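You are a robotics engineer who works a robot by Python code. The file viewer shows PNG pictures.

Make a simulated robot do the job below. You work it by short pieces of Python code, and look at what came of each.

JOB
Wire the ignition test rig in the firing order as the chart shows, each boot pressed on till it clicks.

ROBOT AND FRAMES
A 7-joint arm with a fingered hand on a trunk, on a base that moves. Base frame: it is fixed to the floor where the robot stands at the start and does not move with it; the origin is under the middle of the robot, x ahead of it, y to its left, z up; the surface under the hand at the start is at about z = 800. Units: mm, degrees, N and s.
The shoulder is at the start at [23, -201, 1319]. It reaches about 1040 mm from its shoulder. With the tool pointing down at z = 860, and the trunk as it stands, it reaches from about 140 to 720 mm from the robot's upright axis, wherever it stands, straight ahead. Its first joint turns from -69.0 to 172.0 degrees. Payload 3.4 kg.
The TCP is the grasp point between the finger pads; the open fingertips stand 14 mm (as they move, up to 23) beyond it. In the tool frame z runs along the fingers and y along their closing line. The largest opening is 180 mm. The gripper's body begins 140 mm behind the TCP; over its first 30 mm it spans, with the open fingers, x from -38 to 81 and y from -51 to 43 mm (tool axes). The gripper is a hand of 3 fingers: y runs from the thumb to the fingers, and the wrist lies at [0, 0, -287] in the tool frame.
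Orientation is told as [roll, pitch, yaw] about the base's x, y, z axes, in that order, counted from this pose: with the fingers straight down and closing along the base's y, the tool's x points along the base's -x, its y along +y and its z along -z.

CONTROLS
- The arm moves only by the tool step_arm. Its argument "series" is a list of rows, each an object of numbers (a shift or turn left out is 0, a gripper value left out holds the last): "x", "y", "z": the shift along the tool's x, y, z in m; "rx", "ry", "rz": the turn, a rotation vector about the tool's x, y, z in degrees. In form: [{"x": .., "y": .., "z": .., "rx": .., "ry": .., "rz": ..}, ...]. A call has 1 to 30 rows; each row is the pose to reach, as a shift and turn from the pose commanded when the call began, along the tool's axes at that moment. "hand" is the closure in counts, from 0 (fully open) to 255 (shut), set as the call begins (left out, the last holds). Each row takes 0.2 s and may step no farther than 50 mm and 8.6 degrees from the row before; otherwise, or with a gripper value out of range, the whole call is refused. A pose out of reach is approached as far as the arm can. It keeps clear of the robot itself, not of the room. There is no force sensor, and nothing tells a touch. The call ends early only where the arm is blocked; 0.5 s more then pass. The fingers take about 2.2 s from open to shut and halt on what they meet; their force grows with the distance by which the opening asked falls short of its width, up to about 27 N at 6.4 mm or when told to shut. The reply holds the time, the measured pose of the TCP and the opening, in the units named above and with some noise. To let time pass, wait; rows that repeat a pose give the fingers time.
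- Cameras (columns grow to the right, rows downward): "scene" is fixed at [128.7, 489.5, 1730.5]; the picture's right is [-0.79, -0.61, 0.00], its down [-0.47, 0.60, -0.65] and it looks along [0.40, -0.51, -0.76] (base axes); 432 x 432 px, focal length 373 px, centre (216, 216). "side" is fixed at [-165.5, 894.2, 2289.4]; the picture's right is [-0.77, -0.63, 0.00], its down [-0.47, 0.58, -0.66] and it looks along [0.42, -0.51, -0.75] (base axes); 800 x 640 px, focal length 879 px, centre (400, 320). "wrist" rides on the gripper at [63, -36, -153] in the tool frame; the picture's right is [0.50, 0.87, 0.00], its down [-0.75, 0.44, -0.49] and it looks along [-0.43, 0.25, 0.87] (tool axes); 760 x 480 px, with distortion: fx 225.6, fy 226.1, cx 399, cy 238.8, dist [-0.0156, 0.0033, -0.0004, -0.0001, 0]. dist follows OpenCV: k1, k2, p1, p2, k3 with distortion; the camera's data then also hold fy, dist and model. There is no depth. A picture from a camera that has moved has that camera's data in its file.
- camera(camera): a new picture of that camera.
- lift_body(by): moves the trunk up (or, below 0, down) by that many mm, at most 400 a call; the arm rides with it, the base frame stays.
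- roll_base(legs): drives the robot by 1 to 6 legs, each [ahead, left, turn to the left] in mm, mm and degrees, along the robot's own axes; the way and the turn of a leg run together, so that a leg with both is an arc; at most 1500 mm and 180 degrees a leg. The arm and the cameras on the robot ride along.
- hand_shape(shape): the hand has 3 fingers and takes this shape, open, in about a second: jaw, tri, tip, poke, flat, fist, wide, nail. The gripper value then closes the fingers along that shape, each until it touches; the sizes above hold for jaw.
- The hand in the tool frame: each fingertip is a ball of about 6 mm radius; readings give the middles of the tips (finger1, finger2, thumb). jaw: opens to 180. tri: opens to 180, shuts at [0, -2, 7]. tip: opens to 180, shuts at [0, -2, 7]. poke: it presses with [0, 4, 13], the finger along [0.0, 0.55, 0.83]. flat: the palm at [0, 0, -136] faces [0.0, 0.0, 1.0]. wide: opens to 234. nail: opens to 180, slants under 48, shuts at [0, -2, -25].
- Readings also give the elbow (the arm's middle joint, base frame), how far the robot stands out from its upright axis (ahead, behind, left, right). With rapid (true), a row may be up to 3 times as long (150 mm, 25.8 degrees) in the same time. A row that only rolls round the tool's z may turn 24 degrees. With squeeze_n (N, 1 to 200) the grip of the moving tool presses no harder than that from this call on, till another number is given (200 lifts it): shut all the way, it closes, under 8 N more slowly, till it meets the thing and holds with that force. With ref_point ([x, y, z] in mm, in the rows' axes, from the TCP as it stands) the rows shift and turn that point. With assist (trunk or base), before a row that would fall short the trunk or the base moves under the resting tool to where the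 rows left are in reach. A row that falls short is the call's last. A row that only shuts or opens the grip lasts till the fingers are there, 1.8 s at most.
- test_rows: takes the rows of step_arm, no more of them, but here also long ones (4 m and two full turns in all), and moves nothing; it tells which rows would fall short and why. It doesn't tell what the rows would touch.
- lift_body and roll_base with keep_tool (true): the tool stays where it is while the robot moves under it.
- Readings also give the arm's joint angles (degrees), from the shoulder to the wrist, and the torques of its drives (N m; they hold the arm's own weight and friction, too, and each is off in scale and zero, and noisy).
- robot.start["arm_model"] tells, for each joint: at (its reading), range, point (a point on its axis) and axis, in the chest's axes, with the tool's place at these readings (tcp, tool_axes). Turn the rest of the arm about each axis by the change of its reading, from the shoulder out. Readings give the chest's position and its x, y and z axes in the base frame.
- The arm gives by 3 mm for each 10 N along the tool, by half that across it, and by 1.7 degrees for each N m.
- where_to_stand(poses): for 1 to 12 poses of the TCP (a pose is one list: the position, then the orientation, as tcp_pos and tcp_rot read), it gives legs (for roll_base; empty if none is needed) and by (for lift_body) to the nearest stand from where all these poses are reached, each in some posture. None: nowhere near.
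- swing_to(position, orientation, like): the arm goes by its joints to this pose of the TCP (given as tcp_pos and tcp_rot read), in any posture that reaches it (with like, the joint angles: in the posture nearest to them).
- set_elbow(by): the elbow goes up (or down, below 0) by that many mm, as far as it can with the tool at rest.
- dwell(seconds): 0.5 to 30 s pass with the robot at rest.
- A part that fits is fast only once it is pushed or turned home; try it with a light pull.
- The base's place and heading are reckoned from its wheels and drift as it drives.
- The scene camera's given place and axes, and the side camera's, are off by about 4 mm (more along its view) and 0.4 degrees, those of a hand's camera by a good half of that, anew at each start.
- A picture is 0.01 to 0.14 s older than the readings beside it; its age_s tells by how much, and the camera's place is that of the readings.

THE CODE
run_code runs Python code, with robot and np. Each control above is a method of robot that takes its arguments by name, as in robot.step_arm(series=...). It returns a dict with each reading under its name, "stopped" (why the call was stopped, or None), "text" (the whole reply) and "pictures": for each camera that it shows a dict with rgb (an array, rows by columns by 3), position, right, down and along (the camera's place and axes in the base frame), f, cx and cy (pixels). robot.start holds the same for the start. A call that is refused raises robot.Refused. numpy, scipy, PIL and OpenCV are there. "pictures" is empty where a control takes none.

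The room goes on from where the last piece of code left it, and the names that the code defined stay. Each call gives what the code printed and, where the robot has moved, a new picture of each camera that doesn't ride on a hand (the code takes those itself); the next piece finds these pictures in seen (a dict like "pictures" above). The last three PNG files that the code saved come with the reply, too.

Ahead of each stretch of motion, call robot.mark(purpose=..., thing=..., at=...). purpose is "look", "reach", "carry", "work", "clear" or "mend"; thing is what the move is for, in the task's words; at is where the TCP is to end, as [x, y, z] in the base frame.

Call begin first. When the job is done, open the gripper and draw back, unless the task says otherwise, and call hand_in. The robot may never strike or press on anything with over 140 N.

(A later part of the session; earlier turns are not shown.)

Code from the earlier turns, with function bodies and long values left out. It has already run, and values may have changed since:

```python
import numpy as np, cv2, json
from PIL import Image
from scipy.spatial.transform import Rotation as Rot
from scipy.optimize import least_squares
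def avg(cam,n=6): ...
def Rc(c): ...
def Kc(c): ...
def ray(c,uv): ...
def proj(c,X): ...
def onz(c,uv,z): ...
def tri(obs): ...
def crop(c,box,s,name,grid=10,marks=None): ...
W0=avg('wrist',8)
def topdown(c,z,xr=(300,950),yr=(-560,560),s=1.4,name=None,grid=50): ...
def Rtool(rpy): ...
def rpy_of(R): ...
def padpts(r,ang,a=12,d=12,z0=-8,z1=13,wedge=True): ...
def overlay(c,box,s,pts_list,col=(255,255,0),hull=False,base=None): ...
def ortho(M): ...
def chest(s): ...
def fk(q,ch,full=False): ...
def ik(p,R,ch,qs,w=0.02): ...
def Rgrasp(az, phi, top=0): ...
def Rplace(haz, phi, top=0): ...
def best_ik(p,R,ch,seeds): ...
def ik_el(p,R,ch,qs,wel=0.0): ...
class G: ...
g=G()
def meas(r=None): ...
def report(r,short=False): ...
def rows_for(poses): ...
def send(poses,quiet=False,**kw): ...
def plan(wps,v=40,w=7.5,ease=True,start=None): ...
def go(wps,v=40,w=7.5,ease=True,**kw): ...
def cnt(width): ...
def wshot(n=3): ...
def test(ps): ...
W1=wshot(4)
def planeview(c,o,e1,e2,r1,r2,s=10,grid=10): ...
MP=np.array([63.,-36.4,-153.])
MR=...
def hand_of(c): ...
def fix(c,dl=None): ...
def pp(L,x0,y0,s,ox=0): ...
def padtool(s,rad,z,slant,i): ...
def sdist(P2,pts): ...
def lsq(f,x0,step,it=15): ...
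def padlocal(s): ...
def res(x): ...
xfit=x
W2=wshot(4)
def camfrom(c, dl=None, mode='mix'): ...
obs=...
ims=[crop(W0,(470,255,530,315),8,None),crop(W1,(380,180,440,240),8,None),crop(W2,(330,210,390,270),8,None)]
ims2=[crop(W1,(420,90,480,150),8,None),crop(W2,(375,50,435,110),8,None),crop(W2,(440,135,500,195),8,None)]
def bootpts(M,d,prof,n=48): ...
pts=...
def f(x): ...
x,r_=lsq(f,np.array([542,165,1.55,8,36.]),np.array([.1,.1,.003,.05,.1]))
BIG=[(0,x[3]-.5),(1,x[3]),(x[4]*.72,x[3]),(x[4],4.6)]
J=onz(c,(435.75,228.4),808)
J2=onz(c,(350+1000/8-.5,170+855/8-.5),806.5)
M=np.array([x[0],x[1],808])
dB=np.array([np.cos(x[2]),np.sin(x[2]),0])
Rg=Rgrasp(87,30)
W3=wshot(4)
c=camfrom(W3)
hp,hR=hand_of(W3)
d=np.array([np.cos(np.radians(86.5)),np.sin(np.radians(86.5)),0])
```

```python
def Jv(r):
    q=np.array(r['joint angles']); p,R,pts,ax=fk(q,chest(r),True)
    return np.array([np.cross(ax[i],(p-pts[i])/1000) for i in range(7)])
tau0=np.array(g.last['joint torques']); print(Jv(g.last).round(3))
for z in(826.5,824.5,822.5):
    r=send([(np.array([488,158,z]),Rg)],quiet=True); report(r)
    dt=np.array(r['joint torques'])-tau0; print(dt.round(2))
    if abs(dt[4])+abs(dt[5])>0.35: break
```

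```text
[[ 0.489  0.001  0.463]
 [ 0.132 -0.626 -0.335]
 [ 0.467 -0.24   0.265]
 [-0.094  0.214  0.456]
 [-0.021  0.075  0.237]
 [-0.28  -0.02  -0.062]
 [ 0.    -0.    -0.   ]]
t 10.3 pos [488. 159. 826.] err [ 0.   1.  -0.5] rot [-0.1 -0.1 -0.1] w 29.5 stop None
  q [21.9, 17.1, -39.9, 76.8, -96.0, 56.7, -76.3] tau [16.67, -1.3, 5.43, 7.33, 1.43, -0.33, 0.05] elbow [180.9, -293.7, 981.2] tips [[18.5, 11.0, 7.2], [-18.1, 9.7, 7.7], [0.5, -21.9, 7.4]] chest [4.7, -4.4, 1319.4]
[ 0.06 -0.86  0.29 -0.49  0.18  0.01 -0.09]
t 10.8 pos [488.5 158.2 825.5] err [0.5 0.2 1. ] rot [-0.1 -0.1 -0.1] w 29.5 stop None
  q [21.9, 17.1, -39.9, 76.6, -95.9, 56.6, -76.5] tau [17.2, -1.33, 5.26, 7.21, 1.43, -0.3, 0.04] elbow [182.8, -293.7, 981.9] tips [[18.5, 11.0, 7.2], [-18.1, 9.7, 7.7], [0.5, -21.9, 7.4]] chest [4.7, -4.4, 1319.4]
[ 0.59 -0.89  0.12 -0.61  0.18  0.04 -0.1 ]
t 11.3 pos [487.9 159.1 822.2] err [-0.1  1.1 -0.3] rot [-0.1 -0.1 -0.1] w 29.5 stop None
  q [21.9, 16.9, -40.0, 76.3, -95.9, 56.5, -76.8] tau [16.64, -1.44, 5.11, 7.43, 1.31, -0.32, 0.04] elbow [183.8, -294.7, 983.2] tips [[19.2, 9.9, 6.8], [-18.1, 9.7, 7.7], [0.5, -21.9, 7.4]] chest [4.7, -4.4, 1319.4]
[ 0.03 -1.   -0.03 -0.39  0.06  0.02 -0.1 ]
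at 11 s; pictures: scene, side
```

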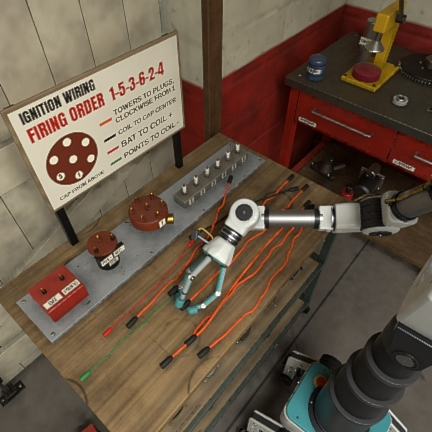

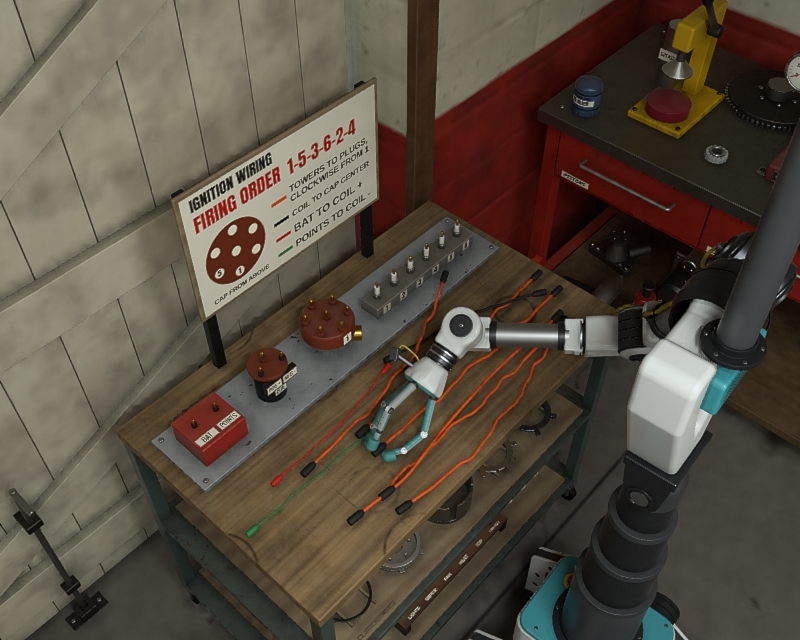

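```python
W4=wshot(3)
r=send([(np.array([488,158,820.5]),Rg)],quiet=True); report(r); print((np.array(r['joint torques'])-tau0).round(2))
W5=wshot(3)
Image.fromarray(np.hstack([overlay(camfrom(W),(360,175,460,280),8,[bootpts(J+d*35.5,d,BIG)],hull=True) for W in(W4,W5)])).save('a.png')
```

```text
t 11.8 pos [488.4 158.5 820.7] err [0.4 0.5 0.2] rot [-0.1 -0.1 -0.1] w 29.5 stop None
  q [21.8, 16.8, -40.0, 75.9, -95.8, 56.5, -77.1] tau [16.55, -1.18, 5.32, 7.13, 1.29, -0.31, 0.05] elbow [183.8, -294.7, 983.2] tips [[19.2, 9.9, 6.8], [-18.1, 9.7, 7.7], [0.5, -21.9, 7.4]] chest [4.7, -4.3, 1319.4]
[-0.06 -0.74  0.18 -0.69  0.04  0.03 -0.09]
at 12 s; pictures: scene, side, a.png
```

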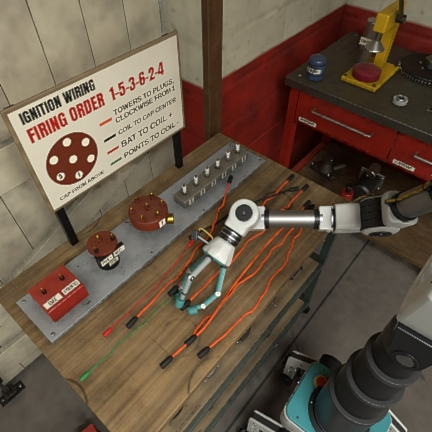

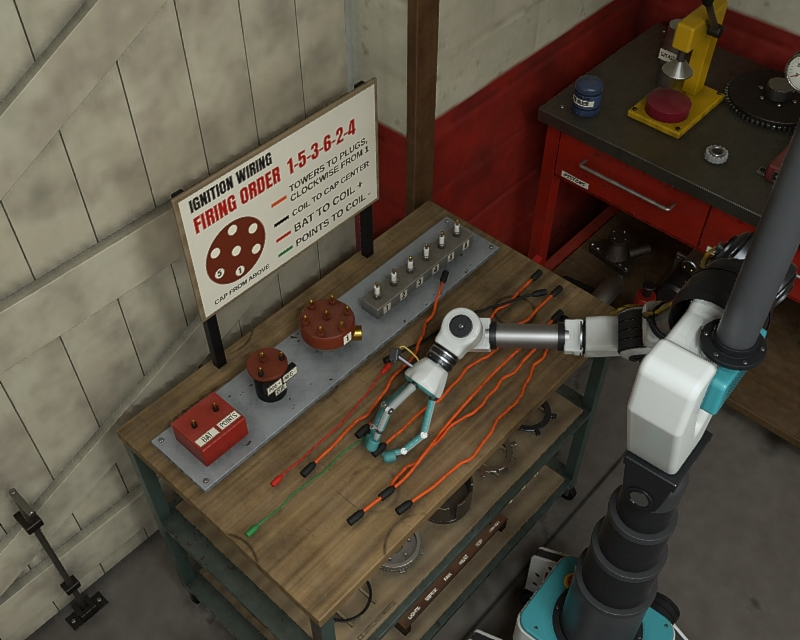

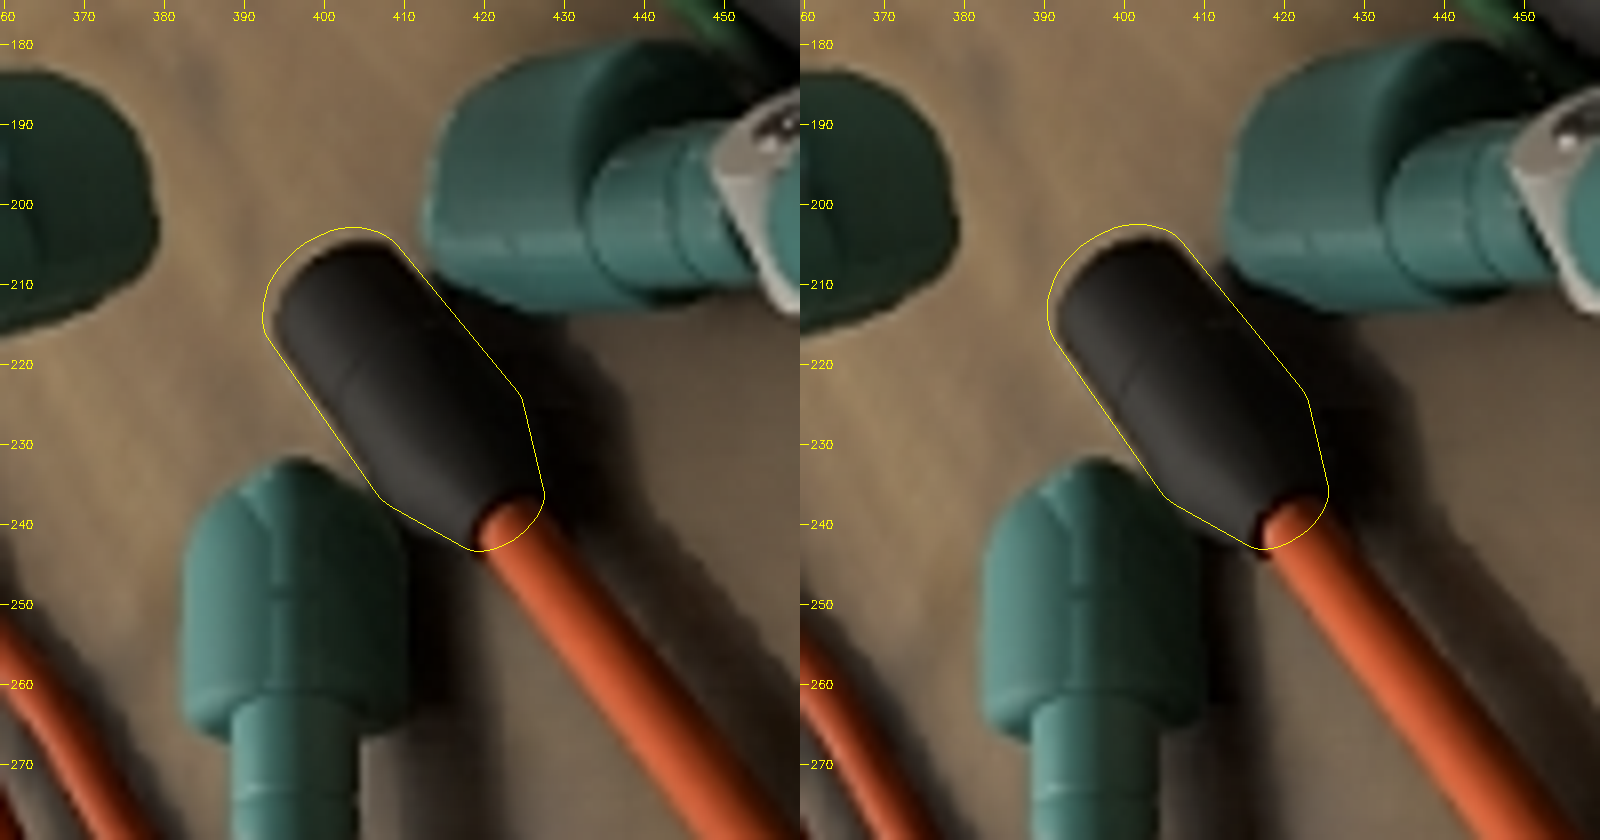

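```python
def tdraw(c,z,xr,yr,s):
    xs=np.arange(xr[1],xr[0],-1/s); ys=np.arange(yr[1],yr[0],-1/s)
    X,Y=np.meshgrid(xs,ys,indexing='ij'); Pn=np.stack([X,Y,np.full_like(X,z)],-1).reshape(-1,3)
    Q=(Pn-np.array(c['position']))@Rc(c); x=Q[:,0]/Q[:,2]; y=Q[:,1]/Q[:,2]
    d=np.array(c.get('dist',np.zeros(5))); r2=x*x+y*y; f=1+d[0]*r2+d[1]*r2*r2
    xd=x*f+2*d[2]*x*y+d[3]*(r2+2*x*x); yd=y*f+d[2]*(r2+2*y*y)+2*d[3]*x*y
    u=(xd*c['f']+c['cx']); v=(yd*c.get('fy',c['f'])+c['cy']); u[(Q[:,2]<=0)|(r2>6)]=-5
    return cv2.remap(c['rgb'],u.reshape(X.shape).astype(np.float32),v.reshape(X.shape).astype(np.float32),cv2.INTER_LINEAR)
def redness(im):
    a=im.astype(np.float32); return np.clip((a[...,0]-a[...,1])/(a.sum(-1)+20)-0.12,0,1)
for mode in('meas','cam'):
  for A_,B_ in((W1,W2),(W1,W5),(W2,W5)):
    ca,cb=camfrom(A_,mode=mode),camfrom(B_,mode=mode); out=[]
    for xr,yr in(((555,620),(90,330)),((330,430),(150,260))):
        sc=[]
        zs=np.arange(790,812,.5)
        for z in zs:
            a,b=tdraw(ca,z,xr,yr,1.5),tdraw(cb,z,xr,yr,1.5); a,b=redness(a),redness(b); sc.append((a*b).sum()/np.sqrt((a*a).sum()*(b*b).sum()+1e-9))
        out.append((zs[np.argmax(sc)],round(float(max(sc)),2)))
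    print(mode,out)
Image.fromarray(np.vstack([np.hstack([topdown(camfrom(W),z,(330,680),(60,400),1.3) for W in(W0,W1,W2,W5)]) for z in(797,803)])).save('a.png')
```

```text
meas [(np.float64(811.5), 0.97), (np.float64(808.5), 0.72)]
meas [(np.float64(808.0), 0.96), (np.float64(805.5), 0.78)]
meas [(np.float64(798.0), 0.99), (np.float64(802.5), 0.89)]
cam [(np.float64(796.5), 0.97), (np.float64(809.0), 0.74)]
cam [(np.float64(804.0), 0.97), (np.float64(809.0), 0.78)]
cam [(np.float64(811.5), 0.94), (np.float64(811.5), 0.9)]
at 12 s; pictures: a.png
```

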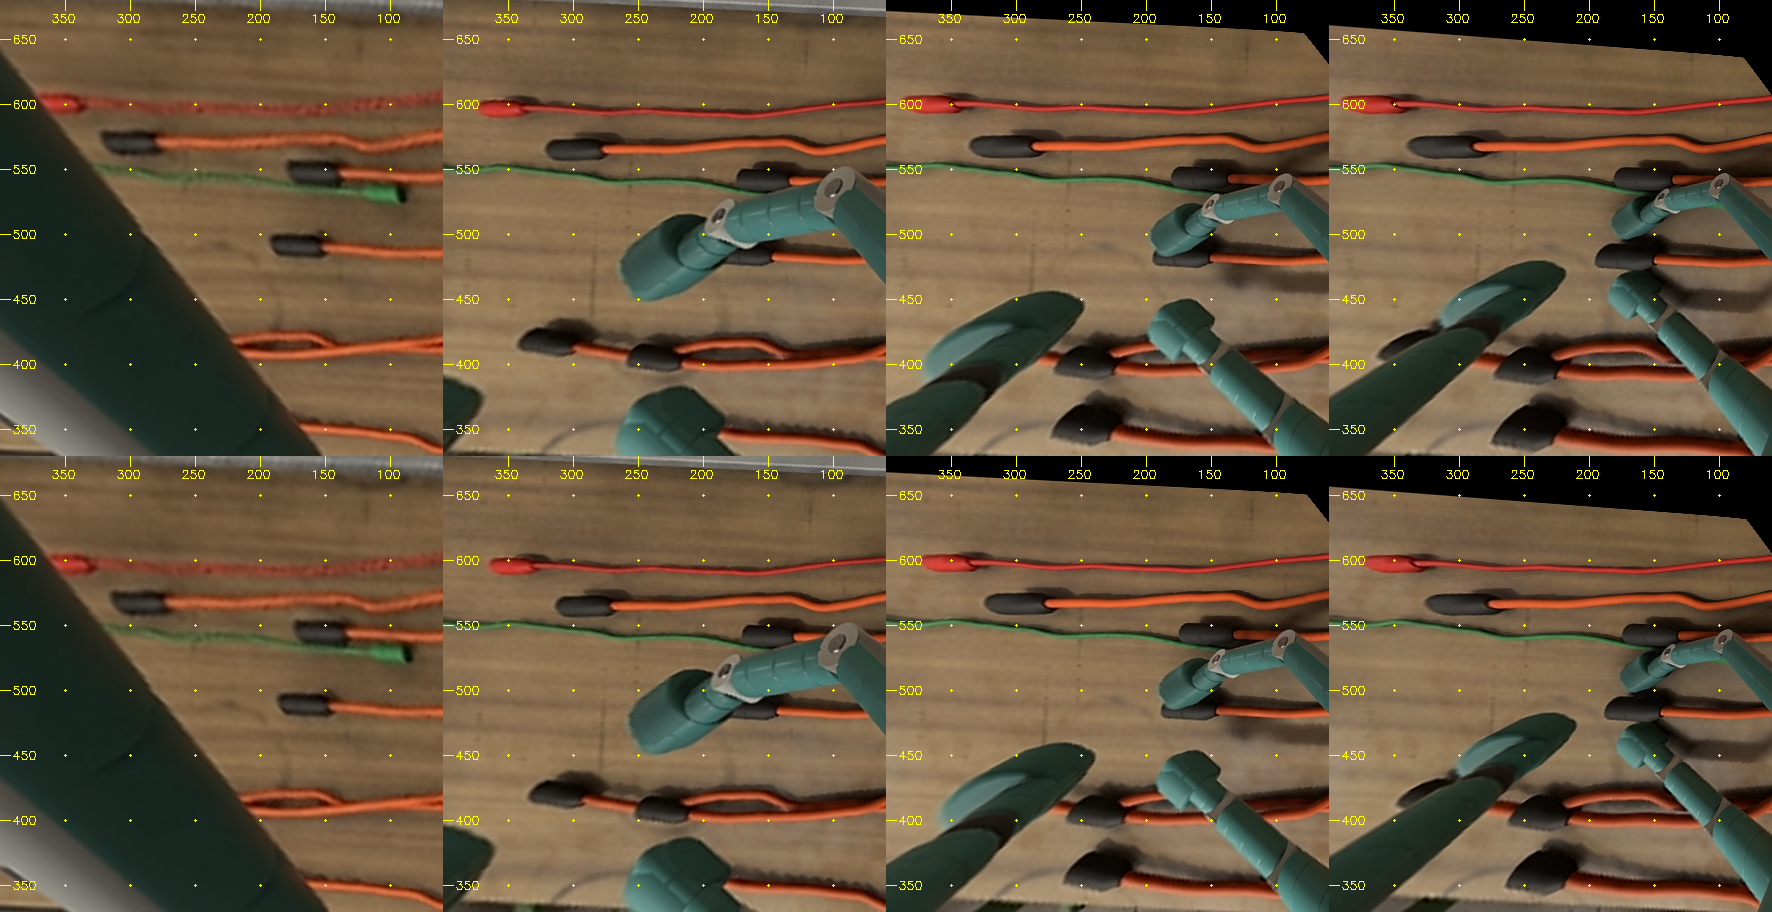

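```python
def gam(c,gm=0.5):
    q=dict(c); q['rgb']=(255*(c['rgb']/255.)**gm).astype(np.uint8); return q
Image.fromarray(np.vstack([np.hstack([crop(gam(W),(375,222,430,280),9,None) for W in(W3,W4,W5)]),np.hstack([crop(gam(W),(405,170,460,228),9,None) for W in(W3,W4,W5)])])).save('a.png')
S5=avg('side',6); crop(gam(S5,.7),(350,400,430,480),12,'b.png')
```

```text
at 12 s; pictures: a.png, b.png
```

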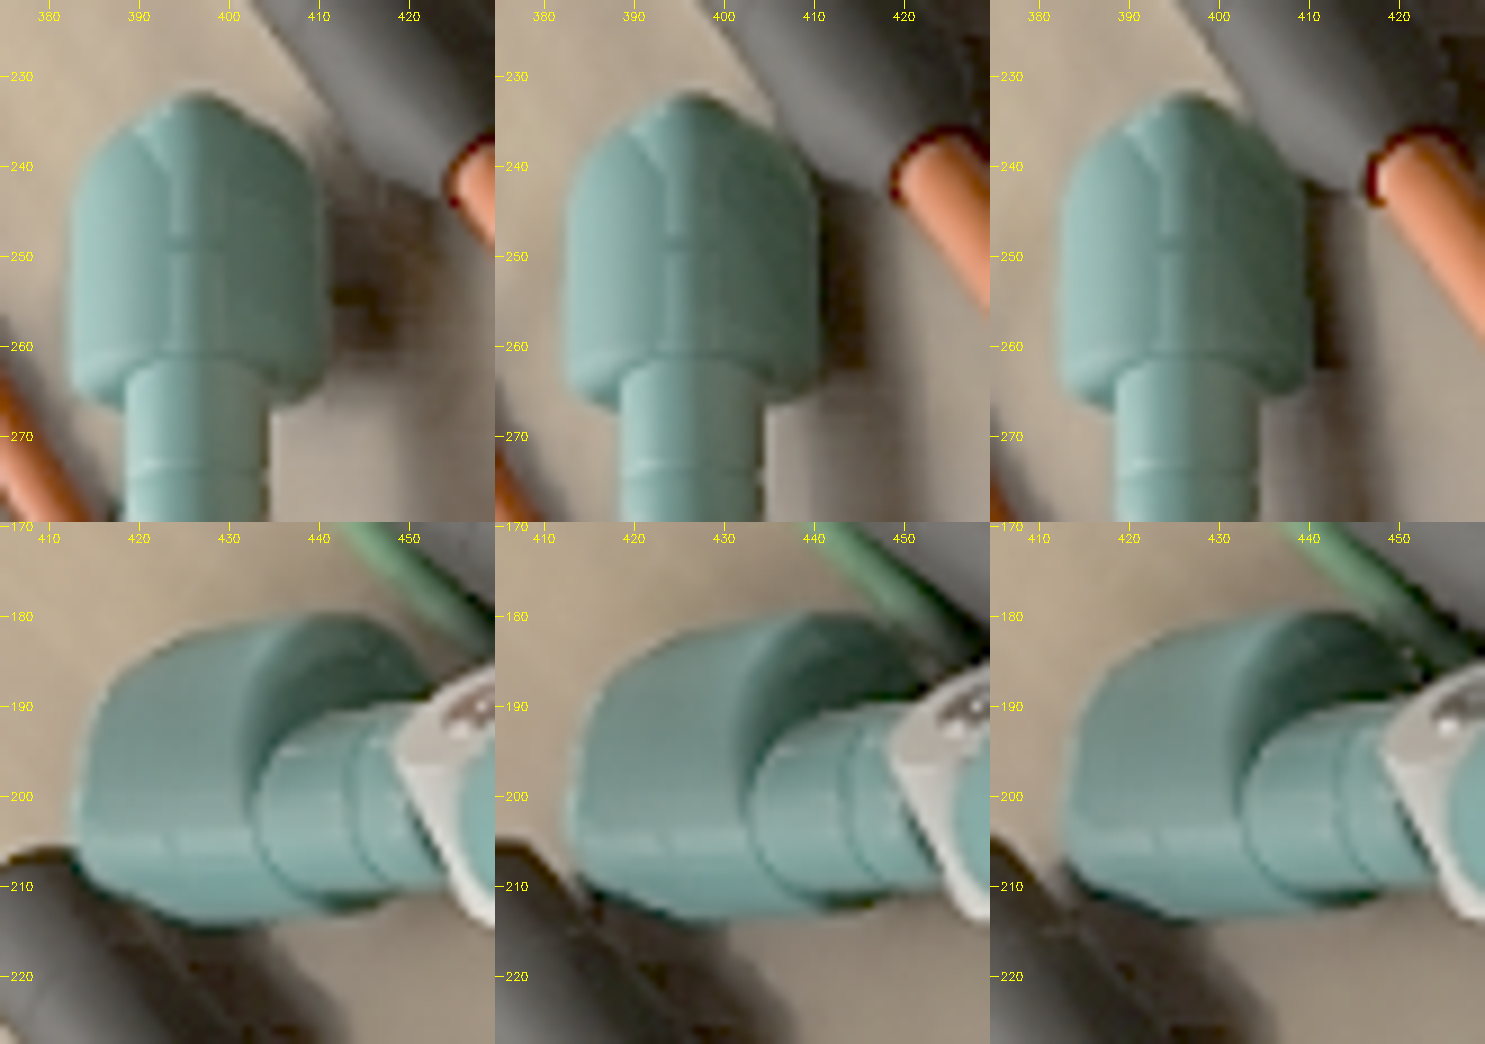

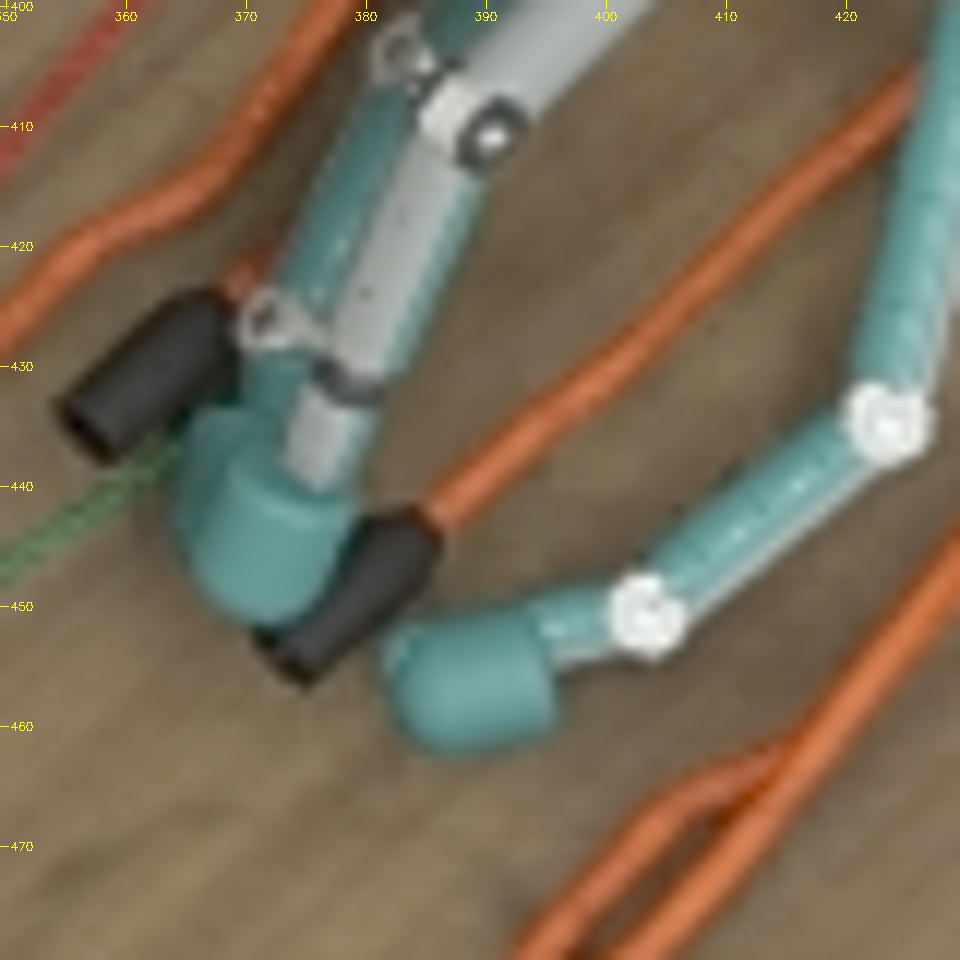

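```python
tau0=np.array(g.last['joint torques'])
for z in(818.5,816.5,815):
    r=send([(np.array([487.6,156.5,z]),Rg)],quiet=True); report(r)
    dt=np.array(r['joint torques'])-tau0; print(dt.round(2))
    if abs(dt[4])>0.3: break
W6=wshot(3); crop(gam(W6,.7),(360,175,460,280),8,'a.png')
```

```text
t 12.3 pos [487.3 158.3 820. ] err [-0.3  1.8  1.5] rot [-0.1 -0.2 -0.1] w 29.5 stop None
  q [21.6, 17.0, -39.9, 75.9, -95.6, 56.4, -77.5] tau [15.58, 1.3, 5.04, 6.78, 0.88, -0.15, 0.06] elbow [180.8, -291.1, 979.6] tips [[19.2, 9.9, 6.8], [-18.1, 9.7, 7.7], [0.5, -21.9, 7.4]] chest [4.5, -4.3, 1319.4]
[-0.97  2.48 -0.28 -0.35 -0.41  0.16  0.01]
at 12 s; pictures: scene, side, a.png
```

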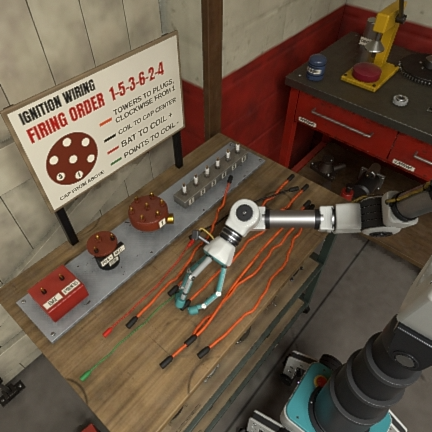

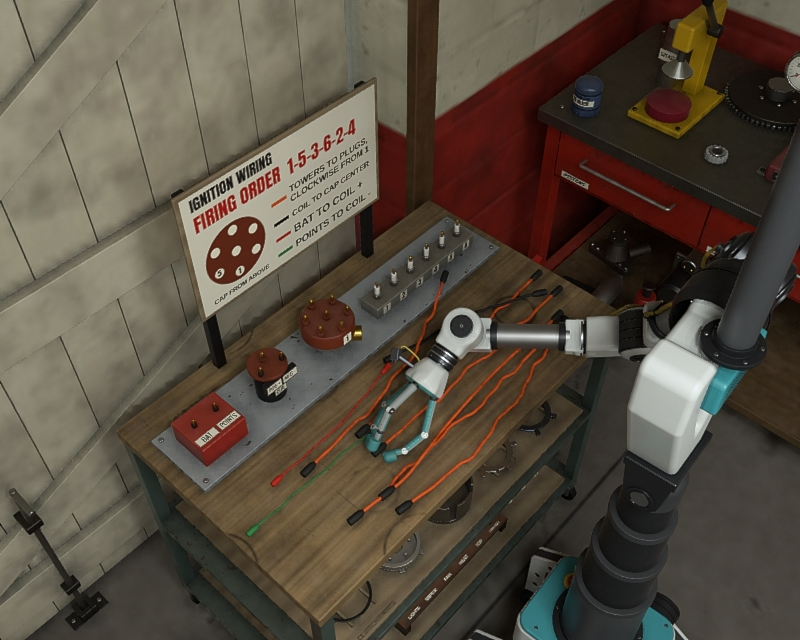

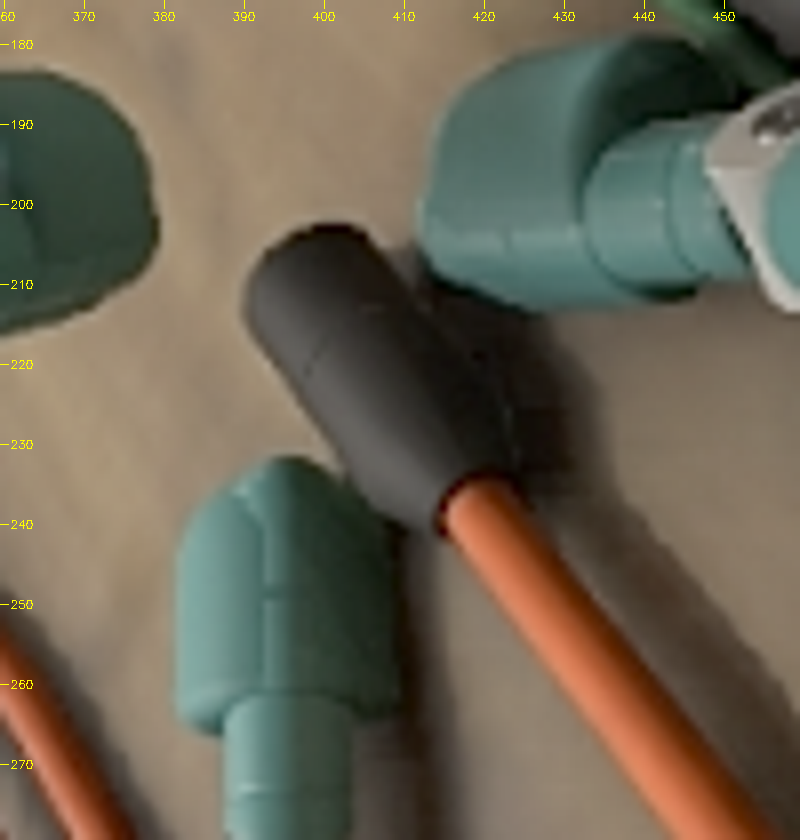

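```python
r=send([(np.array([487.6,156.5,818.]),Rg)]*5,hand=255)
W7=wshot(3); S7=avg('side',4)
Image.fromarray(np.hstack([crop(gam(W7,.7),(350,165,460,275),8,None),crop(gam(S7,.7),(345,400,425,480),11,None)])).save('a.png')
```

```text
t 15.1 pos [487.9 158.  820.7] err [0.3 1.5 2.7] rot [ 0.2 -0.2  0. ] w 0.0 stop None
  q [21.8, 16.9, -39.8, 75.8, -95.4, 56.5, -77.6] tau [14.77, 2.82, 4.34, 5.79, -0.14, -0.05, 0.09] elbow [181.4, -293.1, 979.3] tips [[4.9, -2.8, 6.4], [-4.7, -3.1, 5.9], [-0.3, -0.1, 4.2]] chest [4.3, -4.0, 1319.4]
at 15 s; pictures: scene, side, a.png
```

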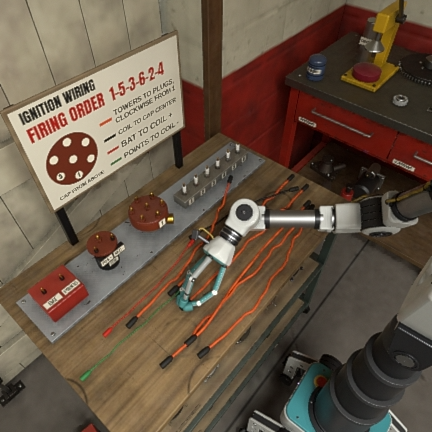

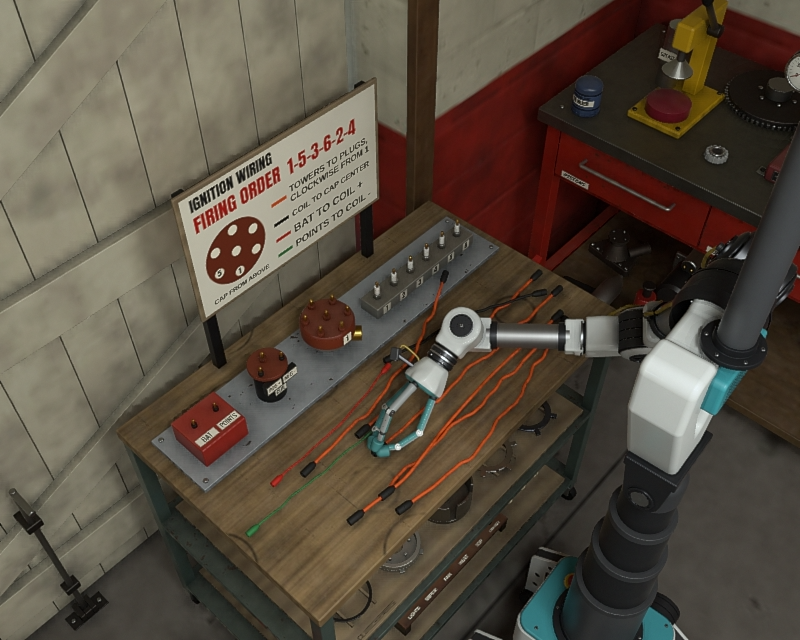

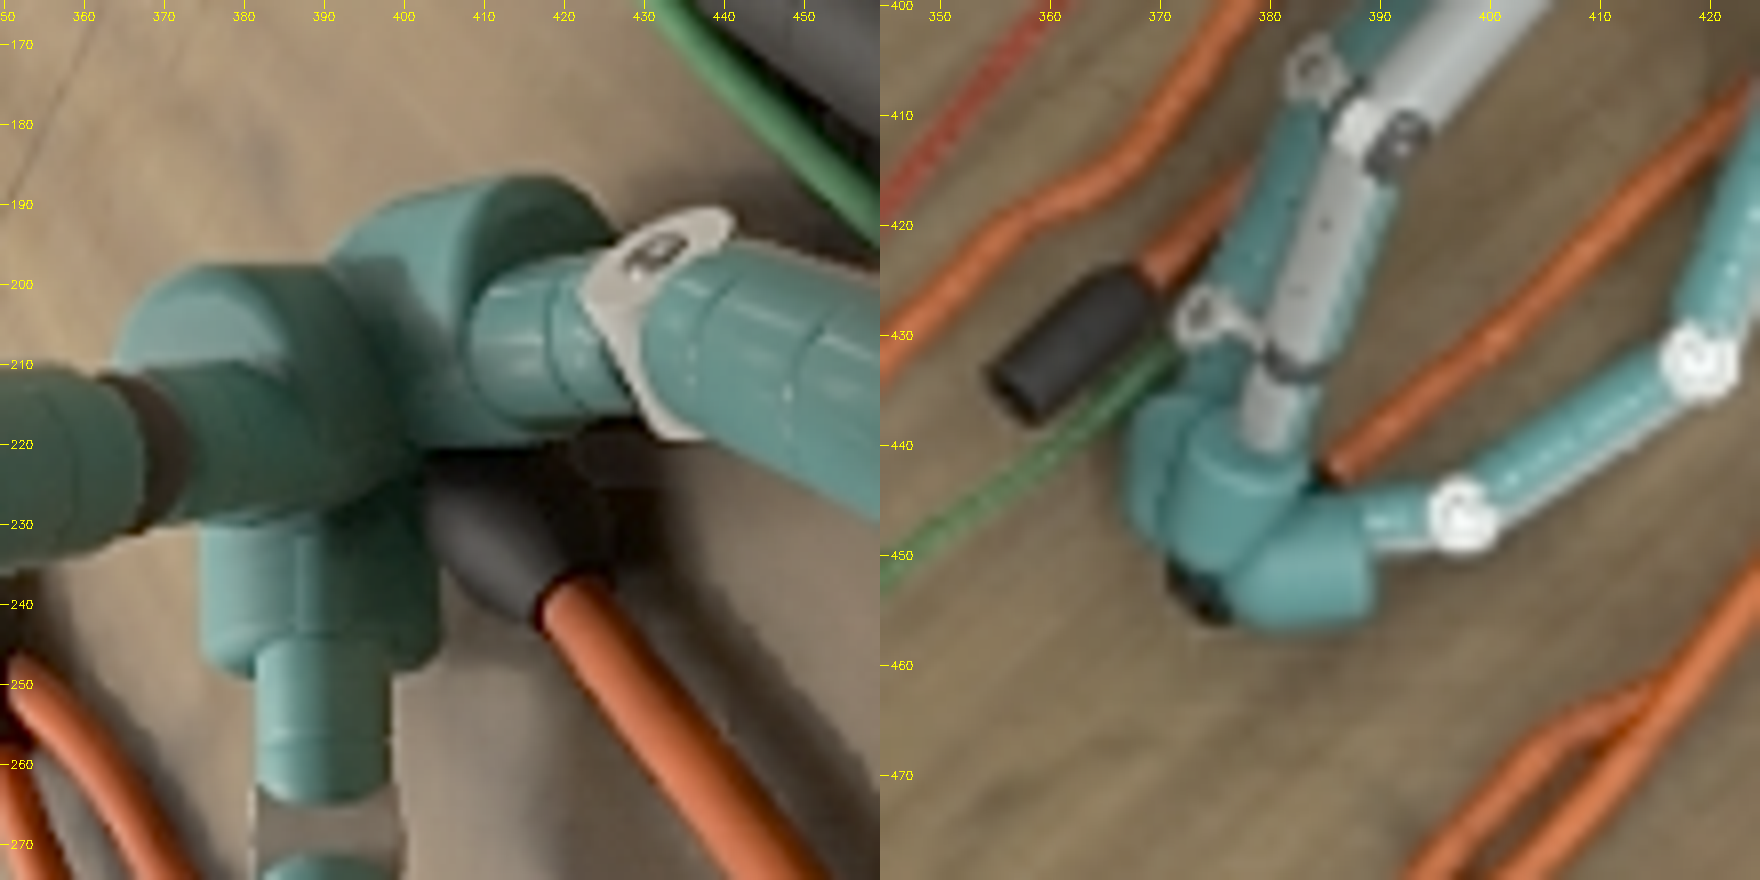

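```python
def tealmask(im):
    a=im.astype(int); return (a[...,1]>a[...,0]+8)&(a[...,2]>a[...,0]+4)
def handmask(c):
    m=np.zeros((480,760),np.uint8)
    for poly in ([(150,480),(225,195),(330,175),(385,178),(385,225),(280,245),(285,480)],[(370,480),(378,228),(415,228),(420,480)],[(500,480),(500,240),(408,218),(410,175),(470,172),(560,195),(610,480)],[(270,480),(300,435),(500,435),(520,480)]):
        cv2.fillPoly(m,[np.array(poly,np.int32)],255)
    return m>0
def match_plane(A_,B_,z,xr,yr,s=1.5,win=14):
    ca,cb=camfrom(A_),camfrom(B_); ims=[]
    for c in(ca,cb):
        q=dict(c); q['rgb']=np.dstack([c['rgb'].astype(np.float32).mean(-1),(~handmask(c)).astype(np.float32),np.zeros((480,760),np.float32)]).astype(np.float32)
        t=tdraw(q,z,xr,yr,s); l=np.log(t[...,0]+8); ims.append((cv2.GaussianBlur(l,(0,0),1.2)-cv2.GaussianBlur(l,(0,0),6),t[...,1]>0.99))
    rgb=tdraw(ca,z,xr,yr,s).astype(float); rb=tdraw(cb,z,xr,yr,s).astype(float)
    def wood(r): 
        sm=r.sum(-1)+1; return (r[...,0]/sm<0.47)&(r[...,0]/sm>0.37)&(sm>120)
    ok=ims[0][1]&ims[1][1]&wood(rgb)&wood(rb); ok=cv2.erode(ok.astype(np.uint8),np.ones((2*win+7,2*win+7),np.uint8))
    pts=cv2.goodFeaturesToTrack(ims[0][0].astype(np.float32),150,0.02,14,mask=ok,blockSize=11); out=[]
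    if pts is None: return out
    for (u,v) in pts[:,0].astype(int):
        R_=9
        if min(u,v)<win+R_ or v+win+R_>=ok.shape[0] or u+win+R_>=ok.shape[1]: continue
        T=ims[0][0][v-win:v+win+1,u-win:u+win+1]; S=ims[1][0][v-win-R_:v+win+R_+1,u-win-R_:u+win+R_+1]
        cc=cv2.matchTemplate(S.astype(np.float32),T.astype(np.float32),cv2.TM_CCOEFF_NORMED); i,j=np.unravel_index(cc.argmax(),cc.shape)
        if cc.max()<0.8 or i in(0,2*R_) or j in(0,2*R_): continue
        di=(cc[i-1,j]-cc[i+1,j])/2/(cc[i-1,j]-2*cc[i,j]+cc[i+1,j]); dj=(cc[i,j-1]-cc[i,j+1])/2/(cc[i,j-1]-2*cc[i,j]+cc[i,j+1])
        Xa=np.array([xr[1]-v/s,yr[1]-u/s,z]); Xb=np.array([xr[1]-(v+i-R_+di)/s,yr[1]-(u+j-R_+dj)/s,z])
        out.append((proj(ca,Xa),proj(cb,Xb),cc.max()))
    return out
def match_far(A_,B_):
    sf=cv2.SIFT_create(); f=[]
    for c in(A_,B_): f.append(sf.detectAndCompute(cv2.cvtColor(c['rgb'],cv2.COLOR_RGB2GRAY),((~handmask(c))*255).astype(np.uint8)))
    ms=cv2.BFMatcher().knnMatch(f[0][1],f[1][1],k=2)
    return [(np.array(f[0][0][a.queryIdx].pt)-.25,np.array(f[1][0][a.trainIdx].pt)-.25) for a,b in ms if a.distance<0.6*b.distance]
def perturb(c,x):
    q=dict(c); q['position']=c['position']+x[:3]; q['right'],q['down'],q['along']=(Rot.from_rotvec(np.radians(x[3:6])).as_matrix()@Rc(c)).T; return q
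for A_,B_ in((W1,W5),(W1,W3),(W1,W2),(W2,W5)):
    mp=match_plane(A_,B_,800,(340,660),(0,450)); mf=match_far(A_,B_); ca,cb=camfrom(A_),camfrom(B_)
    def f(x):
        c2=perturb(cb,x); out=[x[:3]/.6*.3,x[3:6]/.12*.3]
        for a,b,_ in mp: out.append((proj(c2,onz(ca,a,x[6]))-b)*.5)
        t=c2['position']-ca['position']
        for a,b in mf:
            n=np.cross(t,ray(ca,a)[1]); out.append([225*ray(c2,b)[1]@n/np.linalg.norm(n)])
        return np.concatenate(out)
    s_=least_squares(f,np.r_[np.zeros(6),800],loss='cauchy',f_scale=.4,diff_step=None,x_scale=[1,1,1,.1,.1,.1,1]); print(len(mp),len(mf),s_.x.round(2),np.median(np.abs(s_.fun)).round(2))
```

```text
113 141 [-6.3000e-01 -4.0000e-02 -1.0000e-02  0.0000e+00  2.0000e-02  7.0000e-02
  7.9958e+02] 0.05
103 134 [-1.0200e+00 -9.0000e-02 -3.0000e-02  9.0000e-02  2.0000e-02  6.0000e-02
  8.0076e+02] 0.05
112 166 [-1.2900e+00 -1.1200e+00 -1.5000e-01  2.0000e-02  3.0000e-02  3.0000e-02
  8.0173e+02] 0.04
123 202 [ 5.80e-01  1.04e+00  2.40e-01  1.00e-02 -4.00e-02  2.00e-02  7.97e+02] 0.05
at 15 s; pictures: none, as the robot has not moved
```

```python
robot.mark(purpose='mend',thing='left boot of the middle orange lead',at=[488,157,818])
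P_=np.array([487.8,156.5,817.5])
r=send([(P_,Rg)]*2,hand=cnt(26)); shots=[wshot(2)]
for w_ in(21,17.5):
    r=send([(P_,Rg)]*2,hand=cnt(w_)); shots.append(wshot(2))
Image.fromarray(np.hstack([crop(gam(W,.7),(365,175,445,265),7,None) for W in shots])).save('a.png')
```

```text
t 16.6 pos [487.9 157.6 819.4] err [0.1 1.1 1.9] rot [-0.1 -0.1 -0.1] w 26.6 stop None
  q [21.8, 16.9, -39.9, 75.6, -95.5, 56.5, -77.7] tau [16.2, 1.14, 4.94, 6.42, 0.56, -0.23, 0.08] elbow [183.4, -293.4, 978.3] tips [[16.7, 10.5, 6.6], [-17.8, 9.0, 7.5], [0.4, -19.8, 6.7]] chest [4.6, -3.9, 1319.4]
t 17.8 pos [488.  157.7 819.6] err [0.2 1.2 2.1] rot [-0.1 -0.1 -0.1] w 21.1 stop None
  q [21.8, 16.9, -39.9, 75.6, -95.5, 56.5, -77.6] tau [16.19, 0.62, 4.74, 6.58, 0.58, -0.15, 0.09] elbow [181.4, -294.0, 978.0] tips [[15.9, 8.7, 7.8], [-15.2, 8.9, 8.2], [0.4, -19.2, 8.2]] chest [4.7, -3.9, 1319.4]
t 19.0 pos [488.  157.8 819.2] err [0.2 1.3 1.7] rot [-0.1 -0.1 -0.1] w 17.9 stop None
  q [21.8, 16.9, -39.9, 75.6, -95.5, 56.5, -77.7] tau [16.88, 0.96, 5.08, 6.92, 0.82, -0.26, 0.07] elbow [181.4, -294.0, 978.0] tips [[14.0, 9.0, 8.6], [-12.9, 9.1, 8.2], [0.2, -16.1, 7.4]] chest [4.8, -3.9, 1319.4]
at 19 s; pictures: scene, side, a.png
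```

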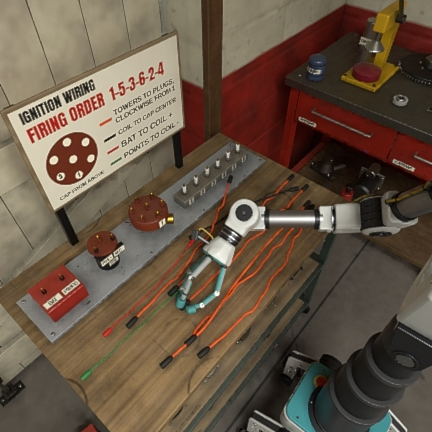

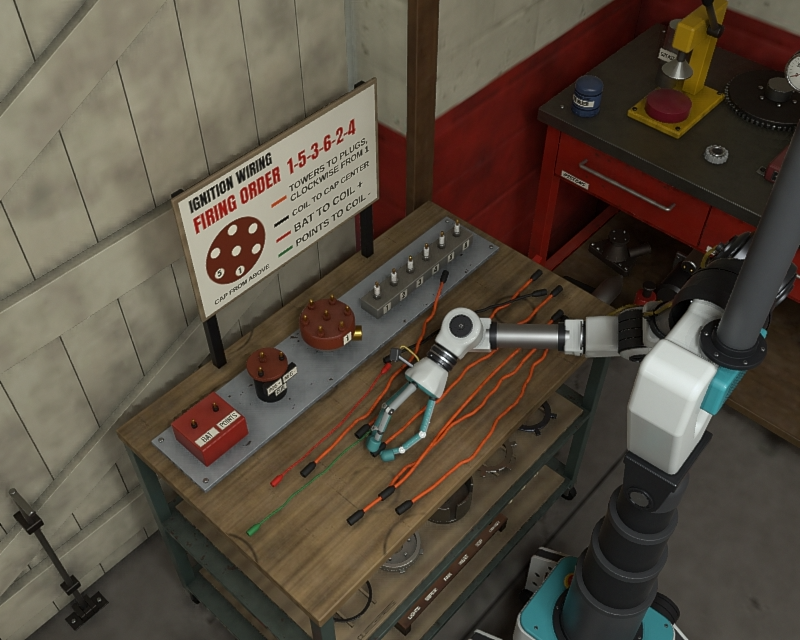

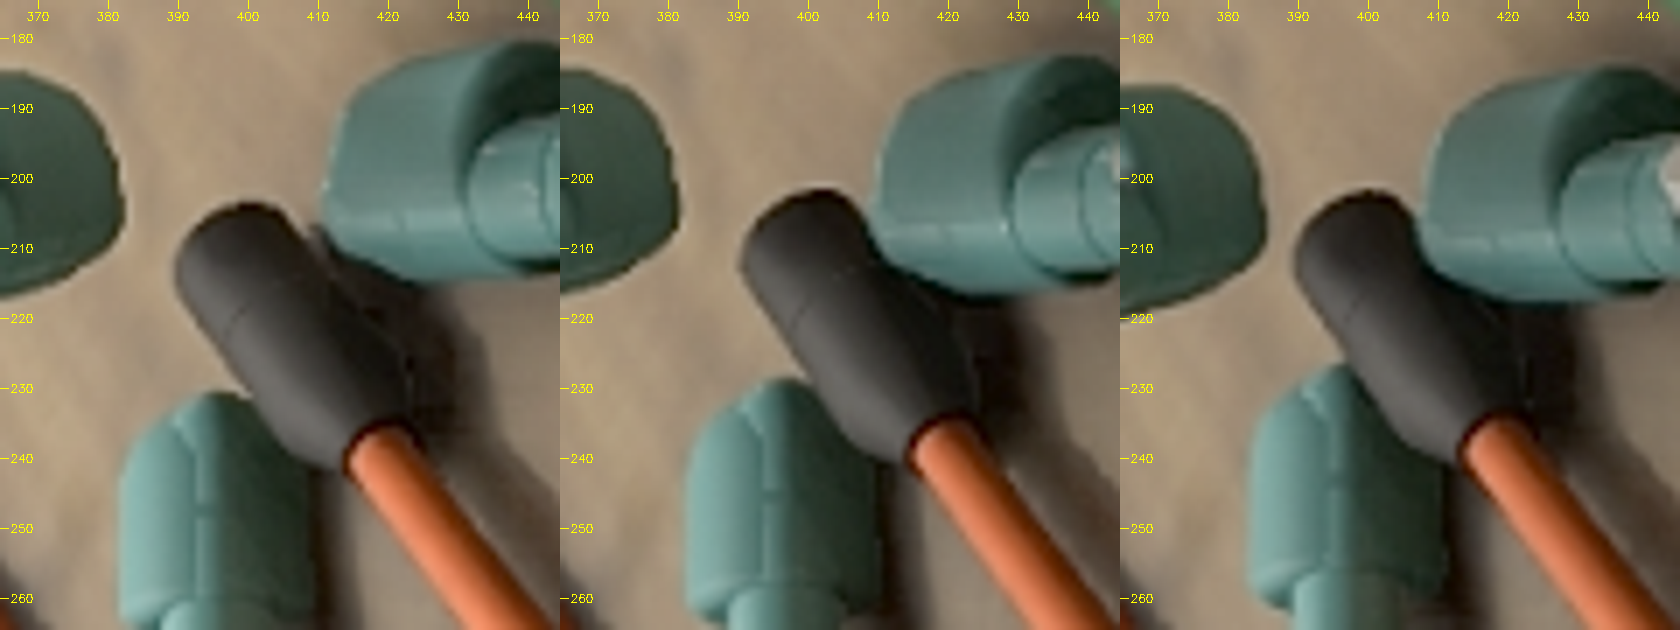

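```python
shots=[shots[-1]]
for w_ in(14,):
    r=send([(P_,Rg)]*2,hand=cnt(w_)); shots.append(wshot(2))
Image.fromarray(np.hstack([crop(gam(W,.7),(365,175,445,265),9,None) for W in shots])).save('a.png')
```

```text
t 20.2 pos [488.7 156.5 819. ] err [0.9 0.  1.5] rot [-0.1 -0.1 -0.1] w 13.3 stop None
  q [21.8, 16.9, -39.9, 75.6, -95.5, 56.5, -77.7] tau [17.14, -0.34, 5.17, 7.31, 1.06, -0.18, 0.09] elbow [180.9, -289.4, 977.4] tips [[12.8, 8.3, 8.9], [-12.2, 7.7, 8.4], [-0.4, -13.5, 7.6]] chest [6.1, -4.3, 1318.4]
at 20 s; pictures: scene, side, a.png
```

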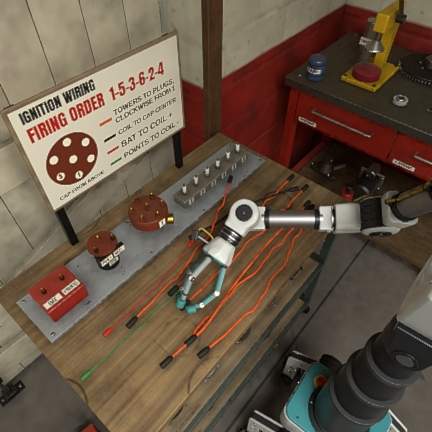

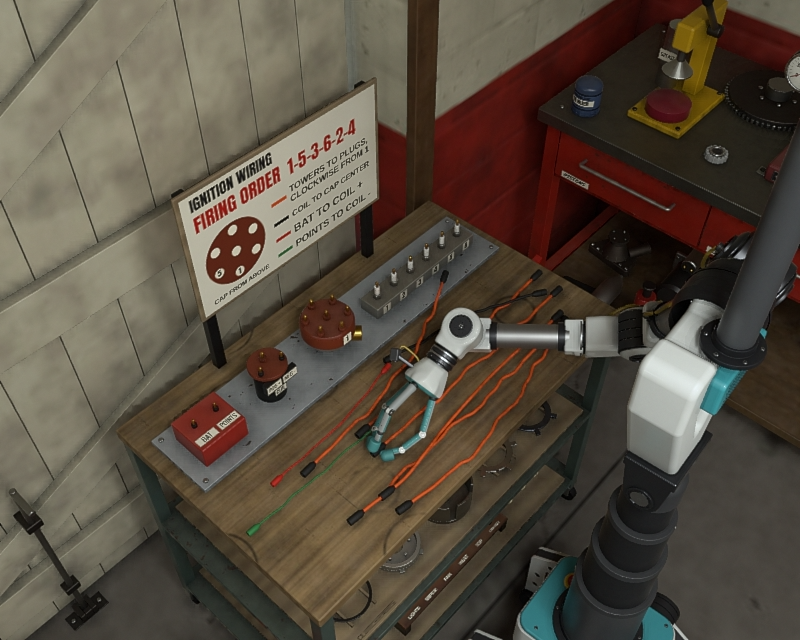

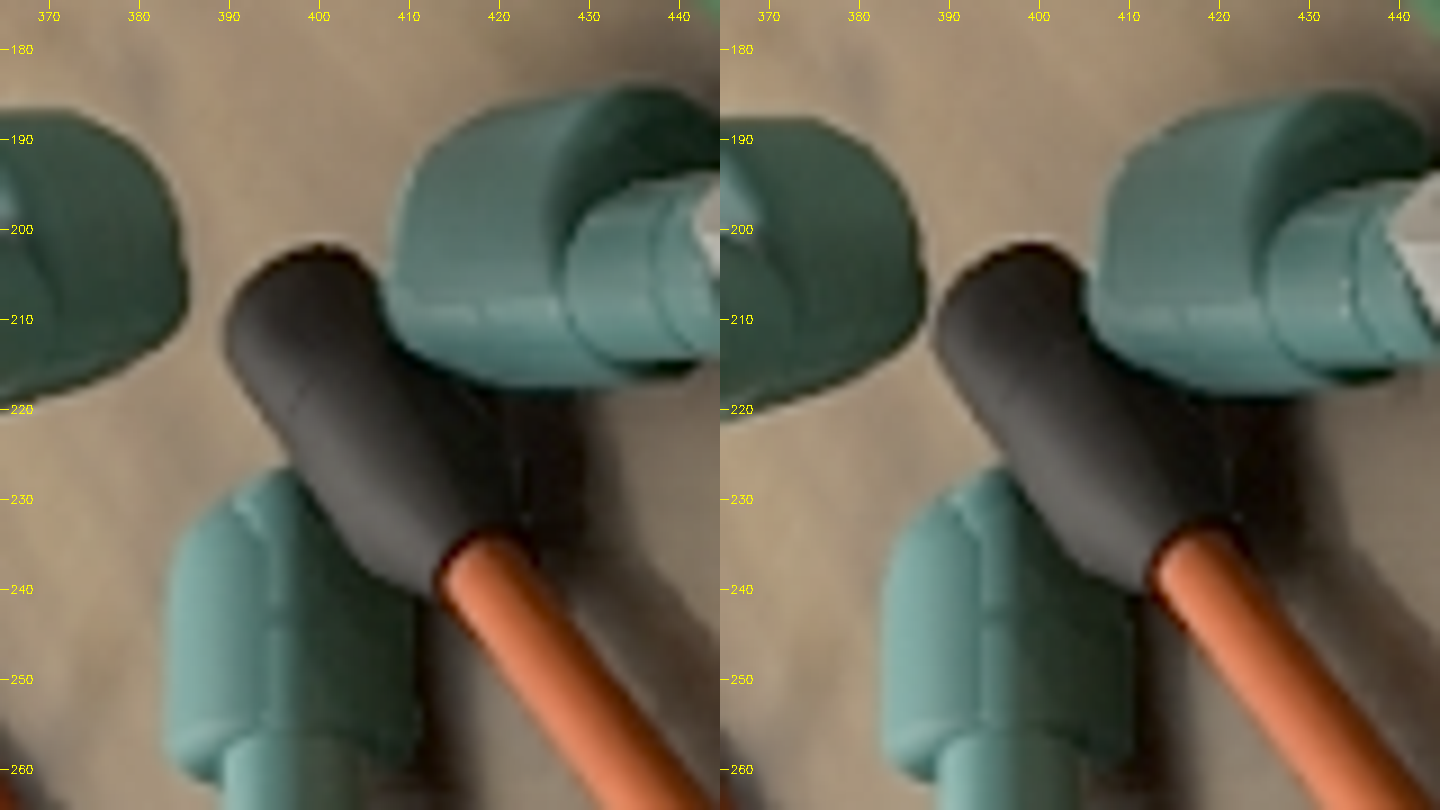

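```python
shots=[shots[-1]]
r=send([(P_,Rg)]*2,hand=cnt(10.5)); shots.append(wshot(2))
Image.fromarray(np.hstack([crop(gam(W,.7),(365,175,445,265),9,None) for W in shots])).save('a.png')
```

```text
t 21.2 pos [488.6 156.4 818.7] err [ 0.8 -0.1  1.2] rot [-0.1 -0.1 -0.1] w 10.2 stop None
  q [21.7, 16.9, -39.9, 75.5, -95.5, 56.5, -77.7] tau [17.12, -0.29, 5.46, 7.63, 1.28, -0.26, 0.13] elbow [180.9, -289.4, 977.4] tips [[11.9, 7.3, 8.3], [-12.9, 7.2, 7.4], [-0.4, -13.5, 7.6]] chest [6.1, -4.4, 1318.4]
at 21 s; pictures: scene, side, a.png
```

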